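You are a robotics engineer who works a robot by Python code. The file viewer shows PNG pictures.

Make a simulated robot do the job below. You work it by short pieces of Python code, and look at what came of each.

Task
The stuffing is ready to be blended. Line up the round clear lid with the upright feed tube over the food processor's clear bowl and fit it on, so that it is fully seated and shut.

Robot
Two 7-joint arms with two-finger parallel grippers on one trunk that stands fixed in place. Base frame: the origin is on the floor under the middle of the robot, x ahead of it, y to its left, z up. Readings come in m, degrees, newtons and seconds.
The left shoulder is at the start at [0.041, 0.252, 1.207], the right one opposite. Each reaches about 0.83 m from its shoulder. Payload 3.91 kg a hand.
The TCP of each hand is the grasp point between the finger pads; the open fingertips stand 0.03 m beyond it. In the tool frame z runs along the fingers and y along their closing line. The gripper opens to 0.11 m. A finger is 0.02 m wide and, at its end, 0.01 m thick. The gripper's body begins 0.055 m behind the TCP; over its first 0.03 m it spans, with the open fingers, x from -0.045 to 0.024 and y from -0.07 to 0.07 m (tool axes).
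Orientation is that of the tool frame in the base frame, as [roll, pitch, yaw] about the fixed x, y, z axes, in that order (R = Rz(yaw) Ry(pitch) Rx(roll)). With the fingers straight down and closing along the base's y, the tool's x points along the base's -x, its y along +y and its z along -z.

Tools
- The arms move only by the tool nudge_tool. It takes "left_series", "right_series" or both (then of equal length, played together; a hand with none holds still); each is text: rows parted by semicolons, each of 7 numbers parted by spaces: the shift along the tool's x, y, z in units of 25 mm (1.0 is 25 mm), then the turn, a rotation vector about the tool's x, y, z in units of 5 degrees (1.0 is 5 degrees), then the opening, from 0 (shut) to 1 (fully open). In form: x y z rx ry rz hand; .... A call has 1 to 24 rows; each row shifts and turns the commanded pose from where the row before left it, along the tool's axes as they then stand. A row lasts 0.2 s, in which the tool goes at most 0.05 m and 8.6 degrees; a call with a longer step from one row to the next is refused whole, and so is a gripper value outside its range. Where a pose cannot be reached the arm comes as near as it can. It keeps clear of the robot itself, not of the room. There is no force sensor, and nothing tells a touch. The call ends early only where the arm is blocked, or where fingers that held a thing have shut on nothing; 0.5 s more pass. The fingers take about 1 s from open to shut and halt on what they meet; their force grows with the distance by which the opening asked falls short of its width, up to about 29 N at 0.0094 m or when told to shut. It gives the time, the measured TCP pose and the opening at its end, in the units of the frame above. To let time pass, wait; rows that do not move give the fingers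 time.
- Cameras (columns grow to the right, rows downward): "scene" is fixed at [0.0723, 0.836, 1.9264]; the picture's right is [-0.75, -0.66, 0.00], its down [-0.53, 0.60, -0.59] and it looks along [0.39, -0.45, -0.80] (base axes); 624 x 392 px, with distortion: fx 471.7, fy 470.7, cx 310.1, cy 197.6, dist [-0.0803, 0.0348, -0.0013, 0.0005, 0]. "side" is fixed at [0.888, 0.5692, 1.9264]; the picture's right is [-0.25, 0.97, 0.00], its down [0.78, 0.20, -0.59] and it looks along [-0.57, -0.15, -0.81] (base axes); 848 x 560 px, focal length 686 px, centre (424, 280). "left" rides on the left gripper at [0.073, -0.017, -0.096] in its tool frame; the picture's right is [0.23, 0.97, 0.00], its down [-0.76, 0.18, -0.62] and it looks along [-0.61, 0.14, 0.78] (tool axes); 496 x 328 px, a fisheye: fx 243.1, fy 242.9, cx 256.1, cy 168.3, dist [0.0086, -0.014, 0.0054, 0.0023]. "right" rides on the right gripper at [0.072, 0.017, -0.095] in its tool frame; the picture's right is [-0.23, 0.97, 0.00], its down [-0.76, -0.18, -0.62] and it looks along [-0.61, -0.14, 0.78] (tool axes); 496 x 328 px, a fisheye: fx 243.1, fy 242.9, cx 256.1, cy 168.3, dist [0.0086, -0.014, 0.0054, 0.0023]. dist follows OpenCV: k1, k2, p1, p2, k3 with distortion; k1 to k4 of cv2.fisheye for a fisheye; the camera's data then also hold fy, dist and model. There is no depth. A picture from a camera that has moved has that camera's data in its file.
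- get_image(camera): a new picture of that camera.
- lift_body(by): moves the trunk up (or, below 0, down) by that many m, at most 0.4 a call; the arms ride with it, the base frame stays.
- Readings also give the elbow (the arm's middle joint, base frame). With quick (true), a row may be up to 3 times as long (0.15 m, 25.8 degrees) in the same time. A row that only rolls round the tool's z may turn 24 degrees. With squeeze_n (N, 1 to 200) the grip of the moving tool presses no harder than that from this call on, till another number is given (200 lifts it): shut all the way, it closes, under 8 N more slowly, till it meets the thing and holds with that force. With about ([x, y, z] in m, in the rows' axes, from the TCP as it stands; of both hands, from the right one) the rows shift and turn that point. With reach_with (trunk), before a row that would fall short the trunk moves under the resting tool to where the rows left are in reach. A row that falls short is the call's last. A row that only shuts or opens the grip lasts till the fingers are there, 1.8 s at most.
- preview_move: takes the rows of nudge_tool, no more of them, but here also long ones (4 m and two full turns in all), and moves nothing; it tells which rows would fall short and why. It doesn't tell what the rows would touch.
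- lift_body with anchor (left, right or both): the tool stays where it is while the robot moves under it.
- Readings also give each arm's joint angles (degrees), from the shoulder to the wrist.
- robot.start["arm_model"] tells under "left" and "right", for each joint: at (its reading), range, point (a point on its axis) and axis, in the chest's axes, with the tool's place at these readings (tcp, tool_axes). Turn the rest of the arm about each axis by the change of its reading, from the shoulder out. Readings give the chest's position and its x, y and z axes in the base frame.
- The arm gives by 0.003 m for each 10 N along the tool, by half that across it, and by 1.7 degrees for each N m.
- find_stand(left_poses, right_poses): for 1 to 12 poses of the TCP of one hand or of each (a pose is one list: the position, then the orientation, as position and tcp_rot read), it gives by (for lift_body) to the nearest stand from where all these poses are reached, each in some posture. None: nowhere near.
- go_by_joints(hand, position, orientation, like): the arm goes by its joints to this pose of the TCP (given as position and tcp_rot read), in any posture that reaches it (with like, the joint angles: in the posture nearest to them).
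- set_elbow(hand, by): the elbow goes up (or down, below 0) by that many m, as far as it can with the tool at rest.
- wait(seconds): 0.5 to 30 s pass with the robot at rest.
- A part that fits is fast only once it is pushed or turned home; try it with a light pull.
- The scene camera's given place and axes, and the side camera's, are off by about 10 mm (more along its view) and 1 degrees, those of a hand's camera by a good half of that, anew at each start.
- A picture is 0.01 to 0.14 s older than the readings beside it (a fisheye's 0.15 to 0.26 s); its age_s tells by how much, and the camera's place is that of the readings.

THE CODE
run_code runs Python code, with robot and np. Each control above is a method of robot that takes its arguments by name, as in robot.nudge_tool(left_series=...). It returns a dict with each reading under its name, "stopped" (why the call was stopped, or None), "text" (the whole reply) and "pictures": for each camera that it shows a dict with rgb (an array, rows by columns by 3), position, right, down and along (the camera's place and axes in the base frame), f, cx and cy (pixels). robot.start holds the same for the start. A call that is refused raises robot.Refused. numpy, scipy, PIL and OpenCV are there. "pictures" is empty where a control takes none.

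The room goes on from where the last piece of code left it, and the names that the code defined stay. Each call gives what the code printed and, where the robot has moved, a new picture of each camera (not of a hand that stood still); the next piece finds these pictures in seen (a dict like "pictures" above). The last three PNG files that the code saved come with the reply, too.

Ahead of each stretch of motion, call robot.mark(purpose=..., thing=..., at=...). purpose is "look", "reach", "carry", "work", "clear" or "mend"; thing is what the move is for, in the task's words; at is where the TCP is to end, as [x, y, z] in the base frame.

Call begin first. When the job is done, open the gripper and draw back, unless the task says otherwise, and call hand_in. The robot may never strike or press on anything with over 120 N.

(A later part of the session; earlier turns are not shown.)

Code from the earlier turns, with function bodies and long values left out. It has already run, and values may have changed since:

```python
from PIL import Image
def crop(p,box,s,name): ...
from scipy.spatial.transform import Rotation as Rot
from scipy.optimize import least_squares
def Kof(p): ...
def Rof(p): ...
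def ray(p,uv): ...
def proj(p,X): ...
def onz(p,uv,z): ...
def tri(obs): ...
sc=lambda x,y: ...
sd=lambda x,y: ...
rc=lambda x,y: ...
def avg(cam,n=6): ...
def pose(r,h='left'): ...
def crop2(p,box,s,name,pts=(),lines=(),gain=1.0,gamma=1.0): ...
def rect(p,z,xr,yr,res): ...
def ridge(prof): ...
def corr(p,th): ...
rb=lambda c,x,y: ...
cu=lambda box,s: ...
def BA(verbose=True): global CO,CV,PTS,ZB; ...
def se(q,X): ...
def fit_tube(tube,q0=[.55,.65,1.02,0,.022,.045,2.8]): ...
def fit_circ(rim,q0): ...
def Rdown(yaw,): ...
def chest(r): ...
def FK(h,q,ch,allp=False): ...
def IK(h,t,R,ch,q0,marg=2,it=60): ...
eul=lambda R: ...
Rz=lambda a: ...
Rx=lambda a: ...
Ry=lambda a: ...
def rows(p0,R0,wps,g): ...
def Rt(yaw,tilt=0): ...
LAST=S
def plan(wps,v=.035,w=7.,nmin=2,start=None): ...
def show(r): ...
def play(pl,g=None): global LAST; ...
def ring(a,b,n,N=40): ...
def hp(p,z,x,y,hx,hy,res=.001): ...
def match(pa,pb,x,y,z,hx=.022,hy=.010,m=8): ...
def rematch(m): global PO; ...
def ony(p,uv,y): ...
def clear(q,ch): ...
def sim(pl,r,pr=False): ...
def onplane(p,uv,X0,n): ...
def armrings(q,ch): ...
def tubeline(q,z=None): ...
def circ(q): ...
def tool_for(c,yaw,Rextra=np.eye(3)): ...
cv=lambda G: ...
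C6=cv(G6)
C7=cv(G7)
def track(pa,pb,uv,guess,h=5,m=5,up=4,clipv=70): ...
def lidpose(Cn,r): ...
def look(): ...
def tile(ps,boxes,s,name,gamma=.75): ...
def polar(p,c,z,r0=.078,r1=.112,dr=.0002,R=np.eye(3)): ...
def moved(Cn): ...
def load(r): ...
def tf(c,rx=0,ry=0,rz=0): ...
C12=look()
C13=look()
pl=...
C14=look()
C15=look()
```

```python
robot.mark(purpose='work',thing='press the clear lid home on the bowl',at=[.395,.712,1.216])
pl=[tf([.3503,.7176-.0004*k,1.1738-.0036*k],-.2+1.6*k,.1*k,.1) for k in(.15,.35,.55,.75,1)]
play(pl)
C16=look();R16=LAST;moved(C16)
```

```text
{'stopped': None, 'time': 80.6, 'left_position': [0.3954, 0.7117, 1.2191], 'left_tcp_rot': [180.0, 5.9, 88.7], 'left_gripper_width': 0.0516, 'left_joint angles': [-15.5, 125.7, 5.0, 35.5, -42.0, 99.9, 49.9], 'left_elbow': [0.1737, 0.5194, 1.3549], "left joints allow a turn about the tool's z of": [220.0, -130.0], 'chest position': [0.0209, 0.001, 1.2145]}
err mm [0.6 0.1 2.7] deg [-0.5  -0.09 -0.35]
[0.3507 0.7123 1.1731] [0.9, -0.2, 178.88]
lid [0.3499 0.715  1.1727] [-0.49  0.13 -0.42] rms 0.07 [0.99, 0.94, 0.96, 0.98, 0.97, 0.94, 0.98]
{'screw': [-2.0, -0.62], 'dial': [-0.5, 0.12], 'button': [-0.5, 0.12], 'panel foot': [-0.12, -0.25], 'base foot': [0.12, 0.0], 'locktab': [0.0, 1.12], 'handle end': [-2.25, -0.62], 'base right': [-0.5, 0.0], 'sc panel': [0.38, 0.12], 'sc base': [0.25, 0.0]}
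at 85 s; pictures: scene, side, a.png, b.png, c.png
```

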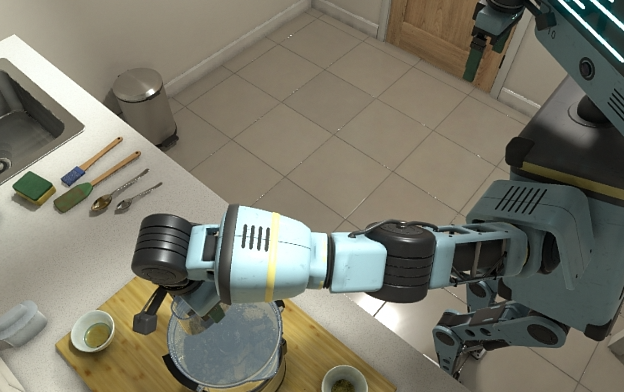

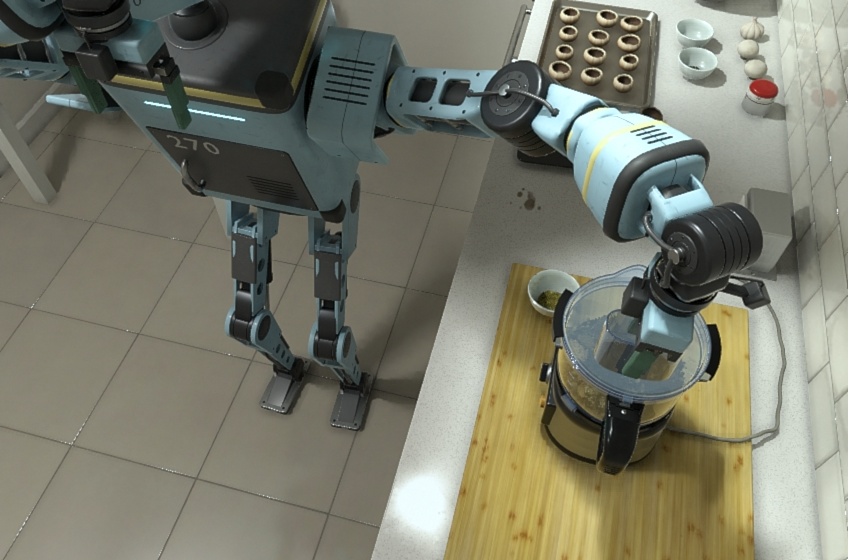

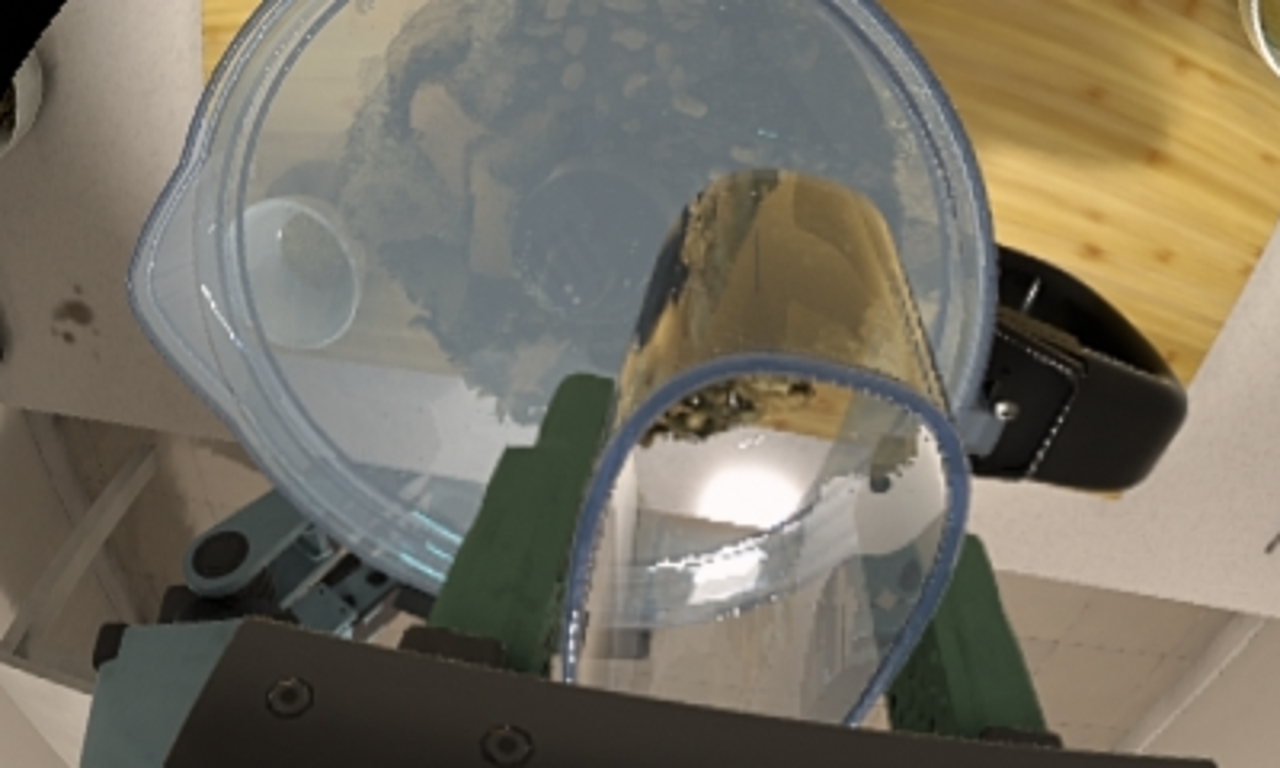

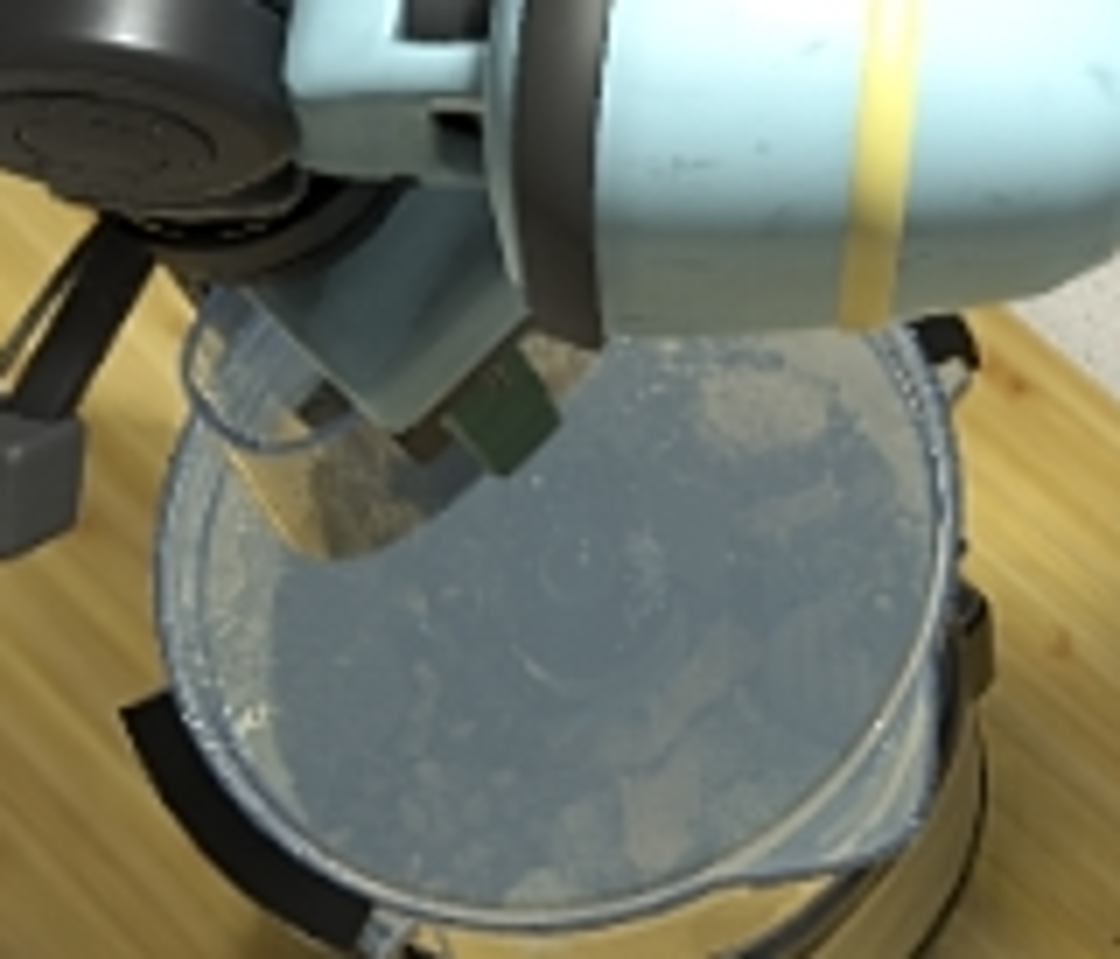

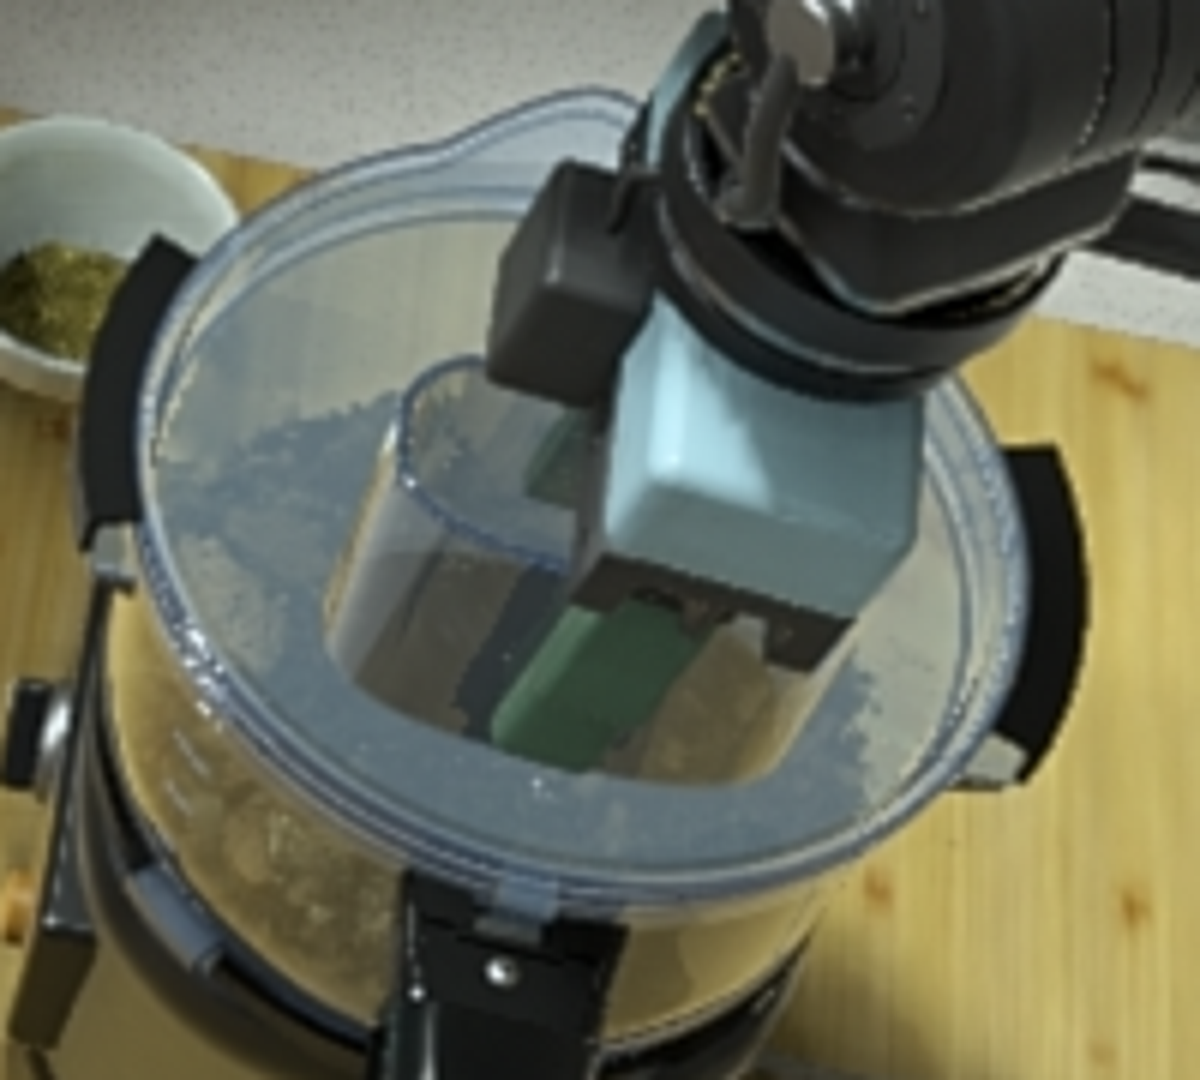

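```python
def press(c,rx=.3,dy=0): return tf([.3506,.7185+.3*c+dy,1.1725-c],rx,0,.15)
pl=[press(.003,.6),press(.007,.4),press(.011),press(.015),press(.018),press(.018)]
play(pl)
C17=look();R17=LAST;moved(C17)
```

```text
{'stopped': None, 'time': 90.2, 'left_position': [0.3959, 0.7142, 1.2165], 'left_tcp_rot': [-179.5, 6.1, 89.2], 'left_gripper_width': 0.0516, 'left_joint angles': [-20.1, 126.1, 6.3, 30.6, -40.3, 101.5, 48.0], 'left_elbow': [0.1889, 0.5205, 1.348], "left joints allow a turn about the tool's z of": [220.0, -130.0], 'chest position': [0.0207, -0.0021, 1.2142]}
err mm [ 0.8 -5.1 15.6] deg [0.41 0.51 0.04]
[0.3508 0.7143 1.1708] [1.1, -0.7, 179.33]
lid [0.3499 0.7165 1.1712] [-1.87  0.65 -0.56] rms 0.09 [0.99, 0.95, 0.97, 0.97, 0.98, 0.98, 0.92]
{'screw': [-0.88, -0.62], 'dial': [-0.25, 0.0], 'button': [0.0, -0.12], 'panel foot': [-0.12, -0.12], 'base foot': [0.12, 0.0], 'locktab': [-1.25, -1.0], 'handle end': [-0.75, -0.38], 'base right': [-0.12, -0.12], 'sc panel': [0.25, 0.25], 'sc base': [0.25, 0.25]}
at 94 s; pictures: scene, side, a.png, b.png, c.png
```

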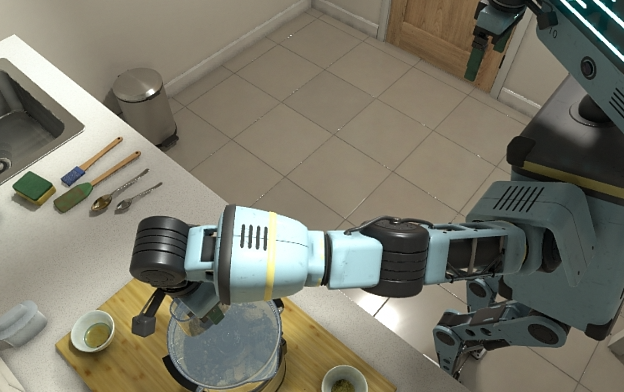

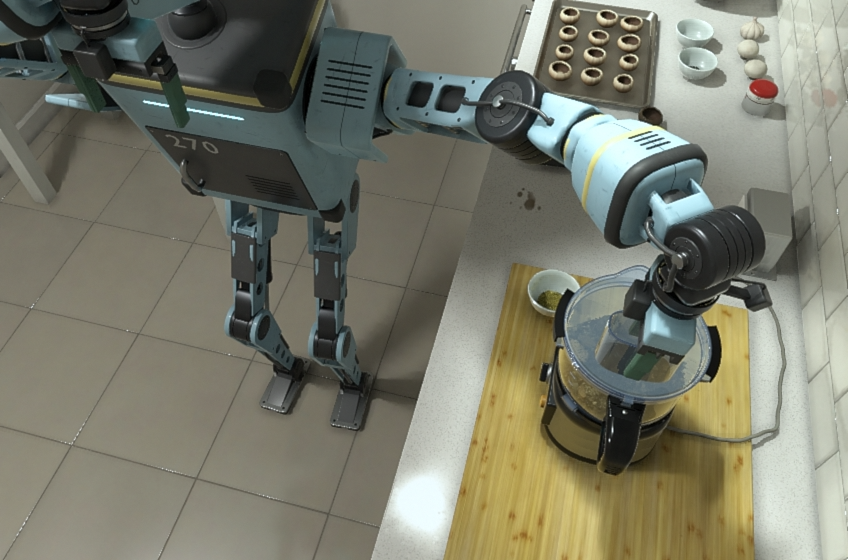

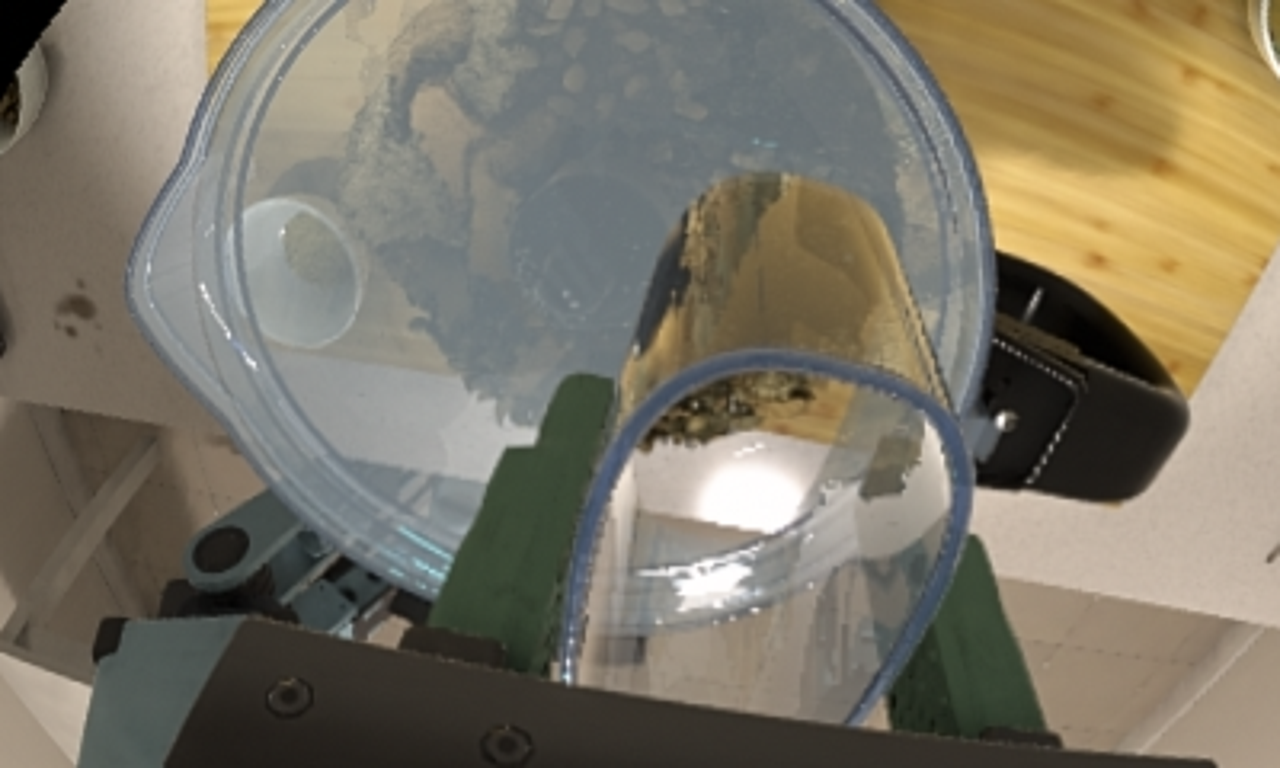

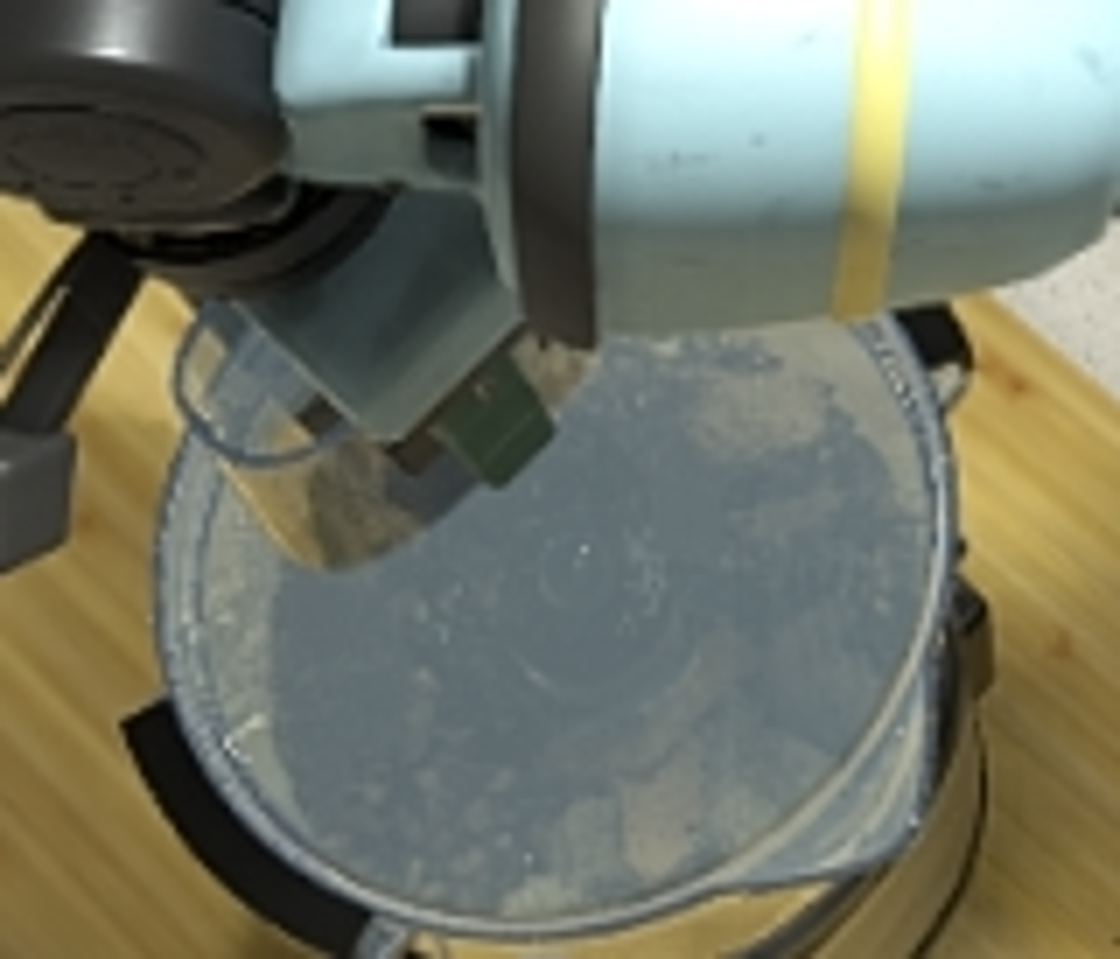

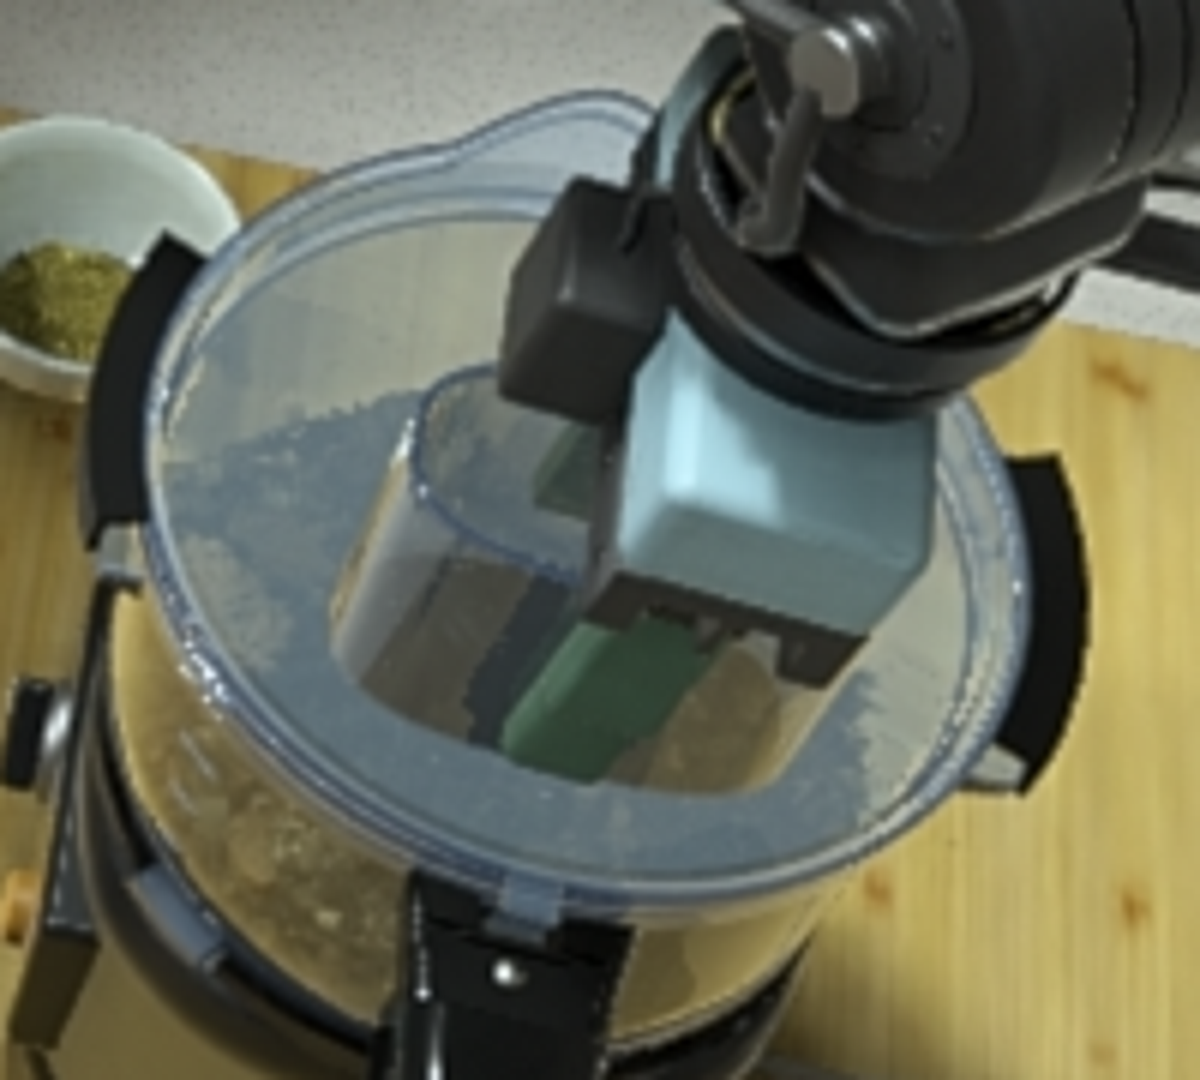

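```python
play([press(.010),press(.004,.3),press(.002,.3)])
C18=look();R18=LAST;moved(C18)
h32=cu((20,0),3.2)
def lidfit(Cn,rx,ry=0):
    p=Cn['left'];Rl_=Rot.from_rotvec(np.radians([rx,ry,0])).as_matrix()
    uv=[h32(*u) for u in[(255,15),(215,75),(195,130),(880,15),(940,100),(980,200),(992,290),(975,385),(260,465),(320,525),(390,575),(660,625),(760,607)]]
    d=ray(p,uv)@Rl_
    def res(v):
        X=d*(v[2]/d[:,2])[:,None];return np.linalg.norm(X[:,:2]-v[:2],axis=1)-.0943
    o=least_squares(res,[-.03,-.08,-.14]);return p['position']+Rl_@o.x,Rl_,o.x
ims=[]
for Cn,rx in((C7,1),(C12,-1.4),(C15,-1.4),(C16,-.5),(C17,-1.8),(C6,0)):
    c,Rl_,v=lidfit(Cn,rx);print(c,v)
    im=polar(Cn['left'],c,c[2],.074,.106,R=Rl_).astype(float)
    ims.append(np.clip((im-60)*2,0,255).astype(np.uint8))
Image.fromarray(np.vstack(ims)).save('a.png')
```

```text
{'stopped': None, 'time': 99.2, 'left_position': [0.3956, 0.7137, 1.2174], 'left_tcp_rot': [179.7, 6.5, 89.1], 'left_gripper_width': 0.0516, 'left_joint angles': [-17.4, 125.6, 5.6, 32.9, -40.8, 100.7, 49.0], 'left_elbow': [0.1777, 0.5201, 1.3503], "left joints allow a turn about the tool's z of": [220.0, -130.0], 'chest position': [0.0216, -0.0011, 1.2149]}
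err mm [ 0.5 -0.8  0.5] deg [-0.   -0.28  0.03]
[0.3512 0.7135 1.1711] [1.5, 0.09, 179.31]
lid [0.3499 0.7169 1.1716] [-2.12 -0.25 -0.44] rms 0.08 [0.99, 0.94, 0.97, 0.97, 0.99, 0.95, 0.9]
{'screw': [-0.88, -0.62], 'dial': [-0.25, 0.0], 'button': [-0.12, -0.12], 'panel foot': [-0.12, -0.25], 'base foot': [0.12, 0.0], 'locktab': [0.38, 0.75], 'handle end': [0.12, -0.75], 'base right': [-0.12, 0.0], 'sc panel': [0.25, 0.25], 'sc base': [0.25, 0.12]}
[0.3511 0.7139 1.1703] [-0.0284 -0.0856 -0.1441]
[0.3533 0.7134 1.1707] [-0.0284 -0.0877 -0.1427]
[0.3518 0.7129 1.1712] [-0.027  -0.087  -0.1437]
[0.3516 0.7113 1.1708] [-0.0291 -0.0869 -0.1431]
[0.3502 0.7139 1.1677] [-0.0308 -0.0838 -0.1446]
[0.3522 0.7148 1.1922] [-0.028  -0.0854 -0.1444]
at 103 s; pictures: scene, side, b.png, c.png, a.png
```

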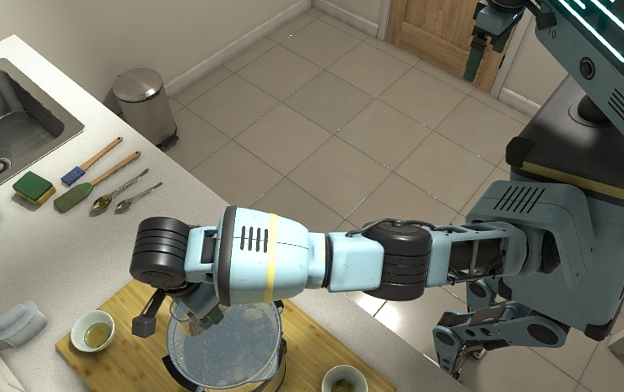

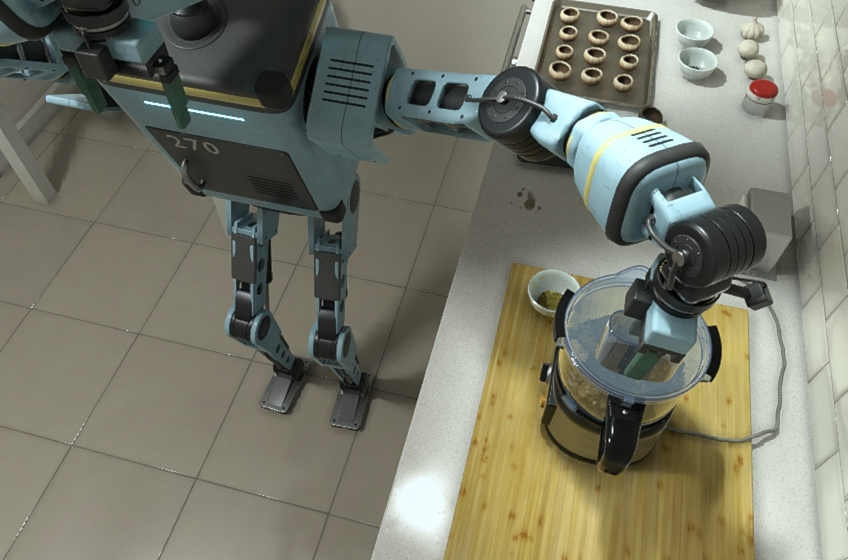

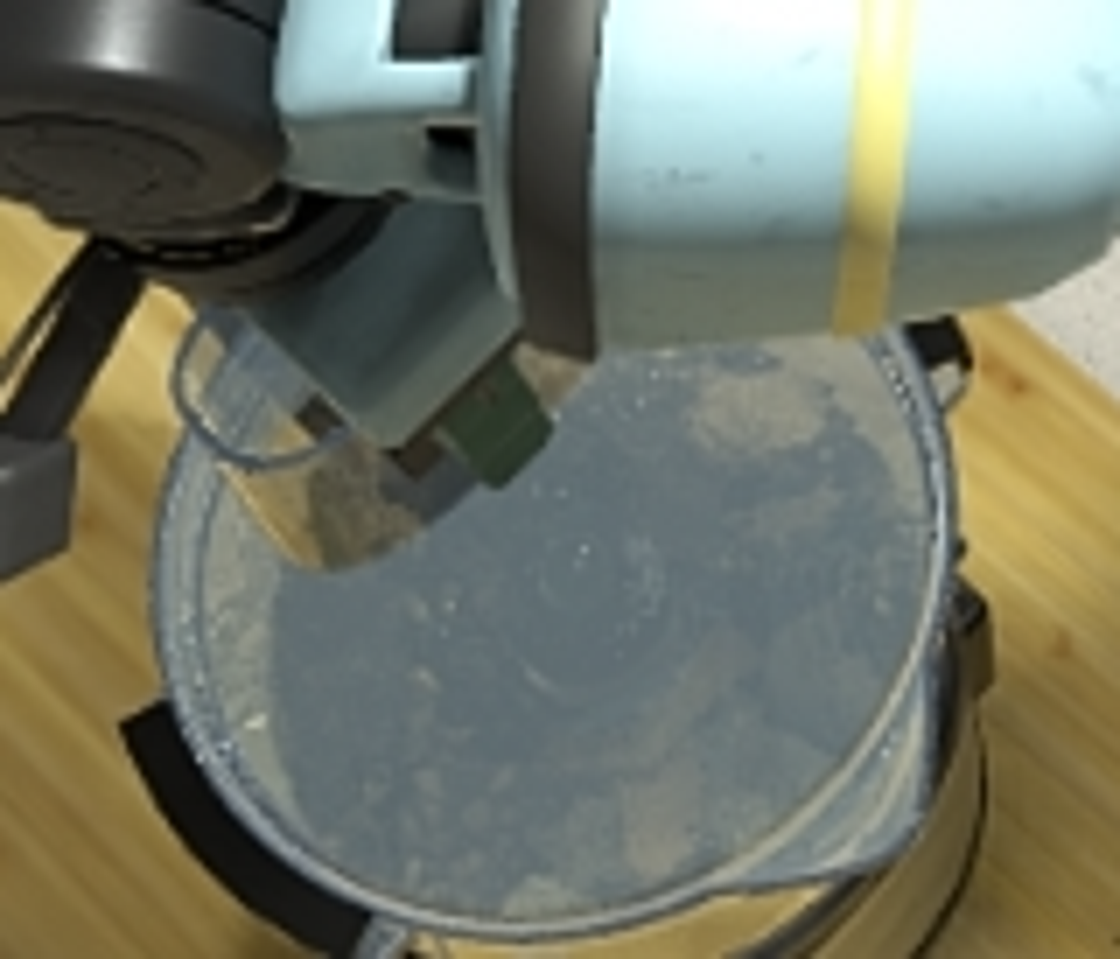

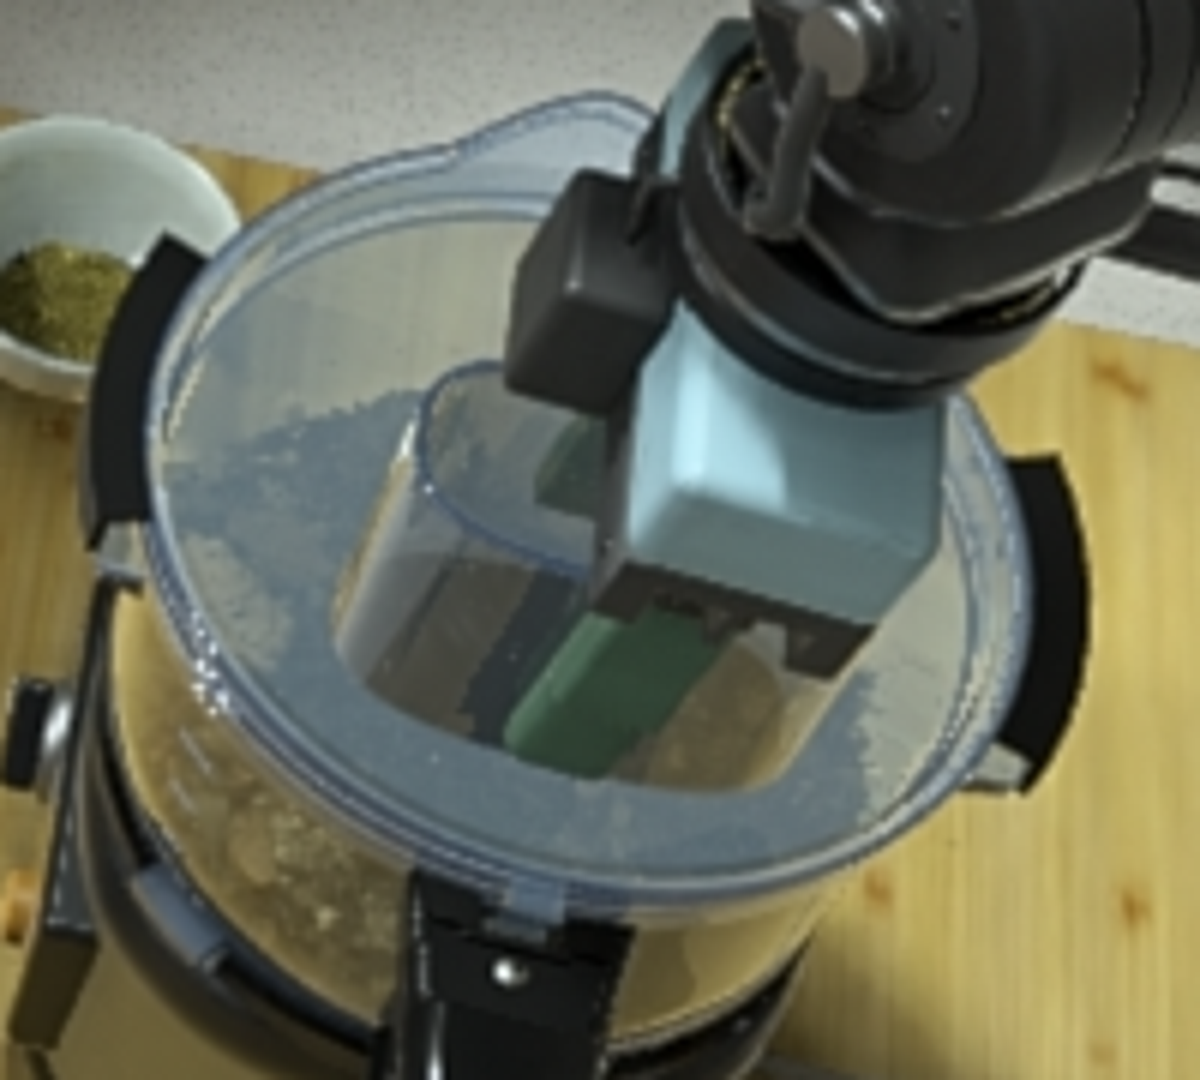

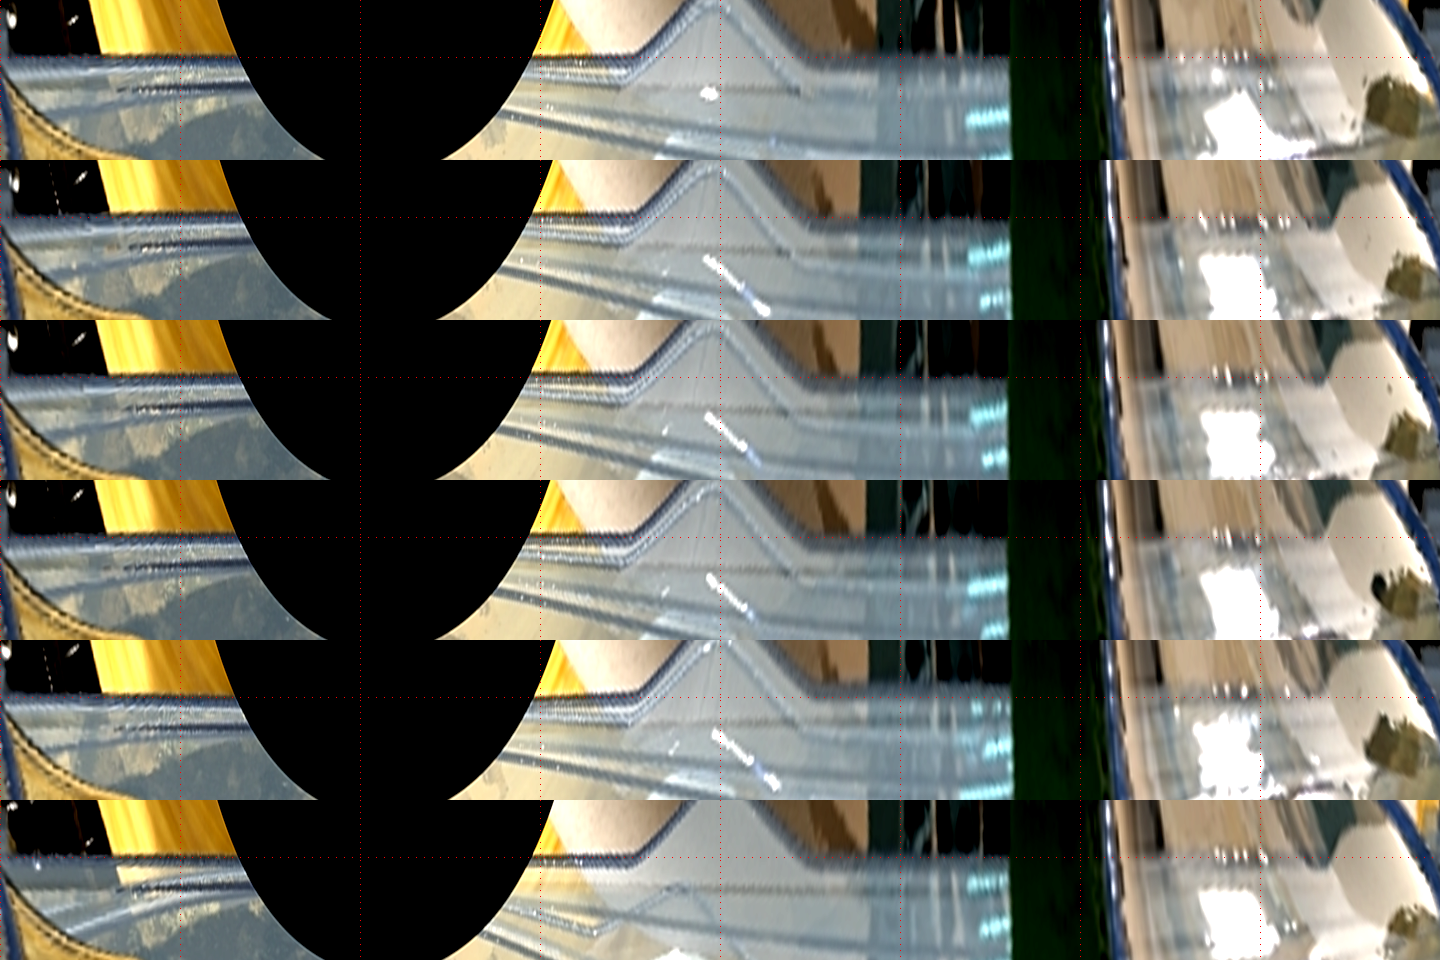

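```python
robot.mark(purpose='work',thing='work the clear lid home on the bowl',at=[.392,.713,1.216])
pl=[tf([.3503,.7187,1.1702],.8,0,.15)]+[tf([x,.7184,1.170],.9,0,.15) for x in(.3495,.3486,.3477,.3468)]
play(pl)
C19=look();R19=LAST;moved(C19)
def rel(Cn,ref=None):
    ref=ref or C18;o={}
    for n,u in{'screw':h32(1006,420),'hcorner':h32(1080,390),'stuff':h32(440,105),'spindle':h32(560,300),'lidtip':h32(135,290),'tube':h32(715,190),'tab':h32(980,455)}.items():
        o[n]=(track(ref['left'],Cn['left'],u,u,h=6,m=6,up=8,clipv=255)[0]-u).round(2).tolist()
    print(o)
rel(C19)
```

```text
{'stopped': None, 'time': 105.0, 'left_position': [0.3928, 0.7131, 1.2161], 'left_tcp_rot': [179.8, 5.8, 89.1], 'left_gripper_width': 0.0516, 'left_joint angles': [-15.0, 125.4, 4.5, 35.8, -41.9, 99.5, 50.1], 'left_elbow': [0.1712, 0.5241, 1.3567], "left joints allow a turn about the tool's z of": [220.0, -130.0], 'chest position': [0.0227, 0.0006, 1.214]}
err mm [ 1.5 -0.2 -0.2] deg [ 0.1  -0.19  0.02]
[0.3483 0.7134 1.1699] [0.8, -0.0, 179.3]
lid [0.3485 0.7166 1.1712] [-1.23 -0.05 -0.68] rms 0.13 [0.99, 0.94, 0.97, 0.98, 0.98, 0.88, 0.89]
{'screw': [-0.75, -1.25], 'dial': [-0.25, -0.12], 'button': [0.0, -0.25], 'panel foot': [-0.12, -0.25], 'base foot': [0.12, -0.12], 'locktab': [0.12, 0.0], 'handle end': [-0.88, -1.0], 'base right': [-0.38, 0.12], 'sc panel': [0.38, 0.25], 'sc base': [0.88, -1.12]}
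{'screw': [0.75, 0.0], 'hcorner': [0.88, -0.12], 'stuff': [0.75, 0.75], 'spindle': [0.38, 0.12], 'lidtip': [0.25, -0.12], 'tube': [0.0, -0.38], 'tab': [0.0, 0.0]}
at 109 s; pictures: scene, side, a.png, b.png, c.png
```

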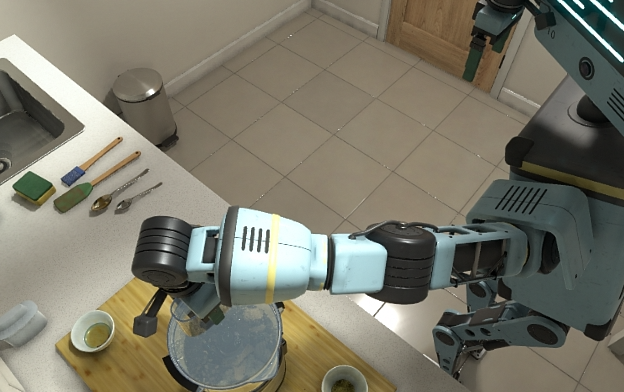

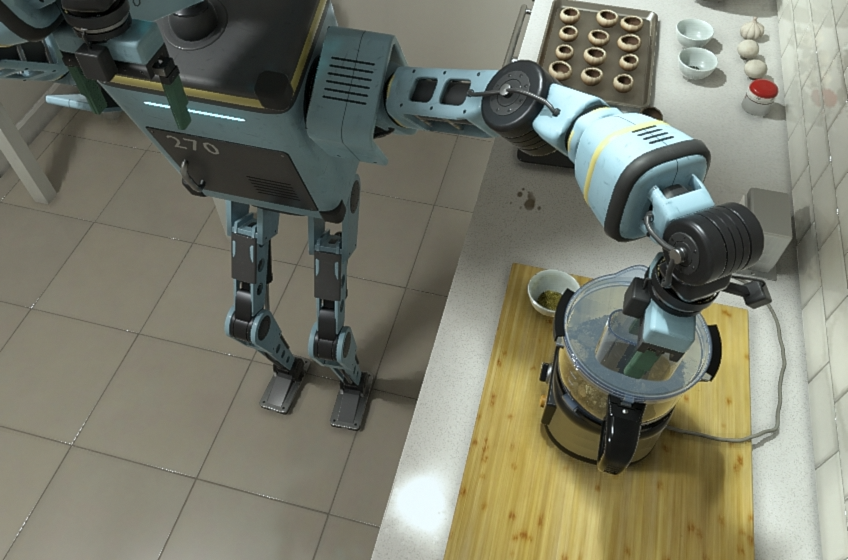

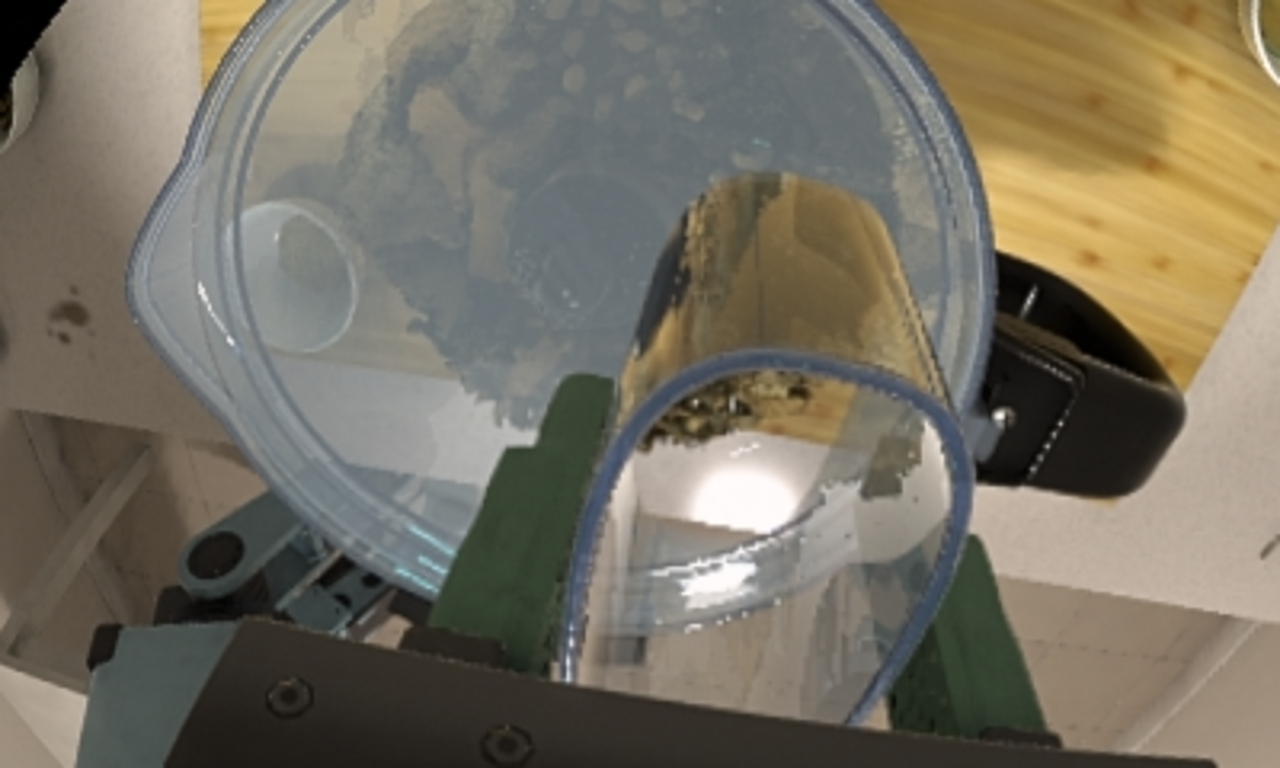

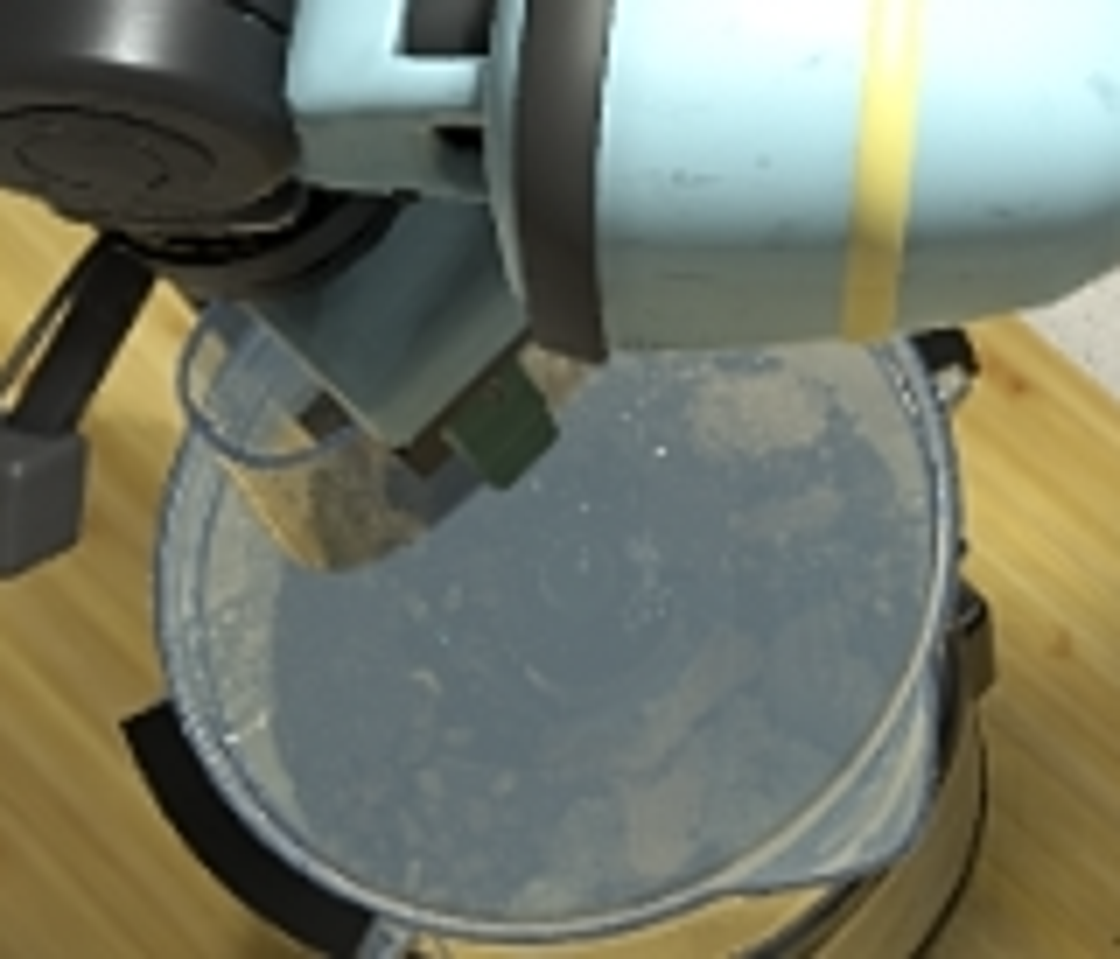

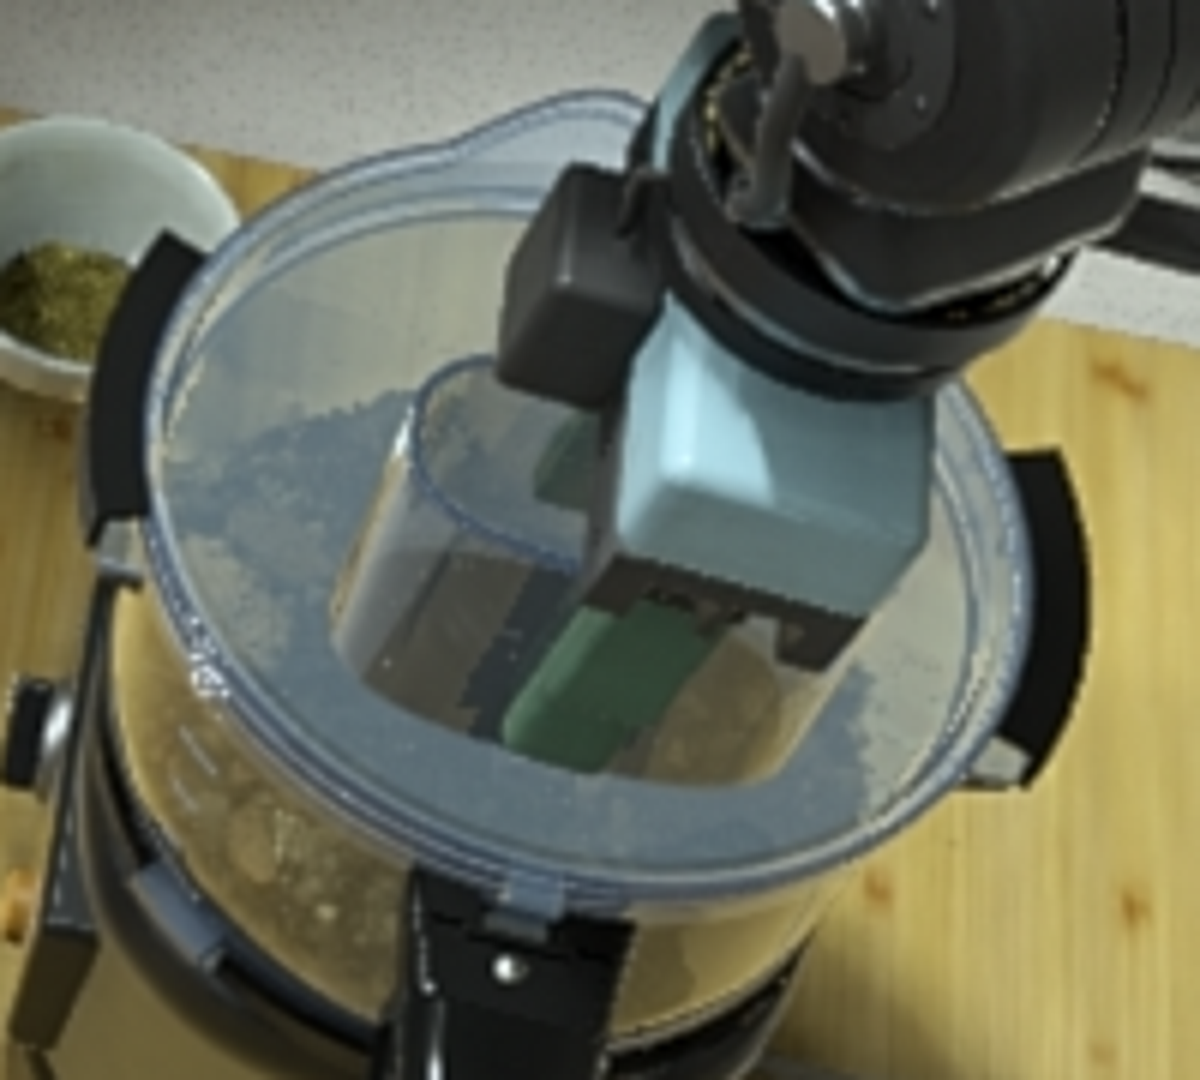

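```python
pl=[tf([.3470+.0005*k,.7184+.0004*k,1.170-.004*k],.9+1.1*k,0,.15) for k in(.25,.5,.75,1)]
play(pl)
C20=look();R20=LAST;moved(C20);rel(C20)
```

```text
{'stopped': None, 'time': 113.8, 'left_position': [0.393, 0.7111, 1.218], 'left_tcp_rot': [179.8, 5.5, 88.9], 'left_gripper_width': 0.0516, 'left_joint angles': [-13.9, 125.3, 4.0, 37.3, -42.4, 98.9, 50.6], 'left_elbow': [0.1709, 0.5209, 1.3602], "left joints allow a turn about the tool's z of": [230.0, -130.0], 'chest position': [0.0223, 0.0003, 1.2141]}
err mm [ 1.  -1.7  5.8] deg [-0.7  -0.2  -0.19]
[0.3485 0.7118 1.1718] [0.5, -0.0, 179.1]
lid [0.3483 0.7157 1.1719] [-1.16 -0.09 -1.01] rms 0.12 [0.99, 0.93, 0.98, 0.98, 0.98, 0.91, 0.94]
{'screw': [-2.0, -1.75], 'dial': [-0.5, -0.38], 'button': [-0.88, -0.38], 'panel foot': [-0.62, -0.75], 'base foot': [0.0, -0.12], 'locktab': [1.12, 1.25], 'handle end': [-1.62, -1.88], 'base right': [-0.62, -0.25], 'sc panel': [0.62, 0.25], 'sc base': [1.0, -1.38]}
{'screw': [0.88, -0.12], 'hcorner': [0.88, -0.25], 'stuff': [0.88, 1.0], 'spindle': [0.62, 0.12], 'lidtip': [0.25, -0.25], 'tube': [0.12, -0.25], 'tab': [0.0, 0.12]}
at 118 s; pictures: scene, side, a.png, b.png, c.png
```

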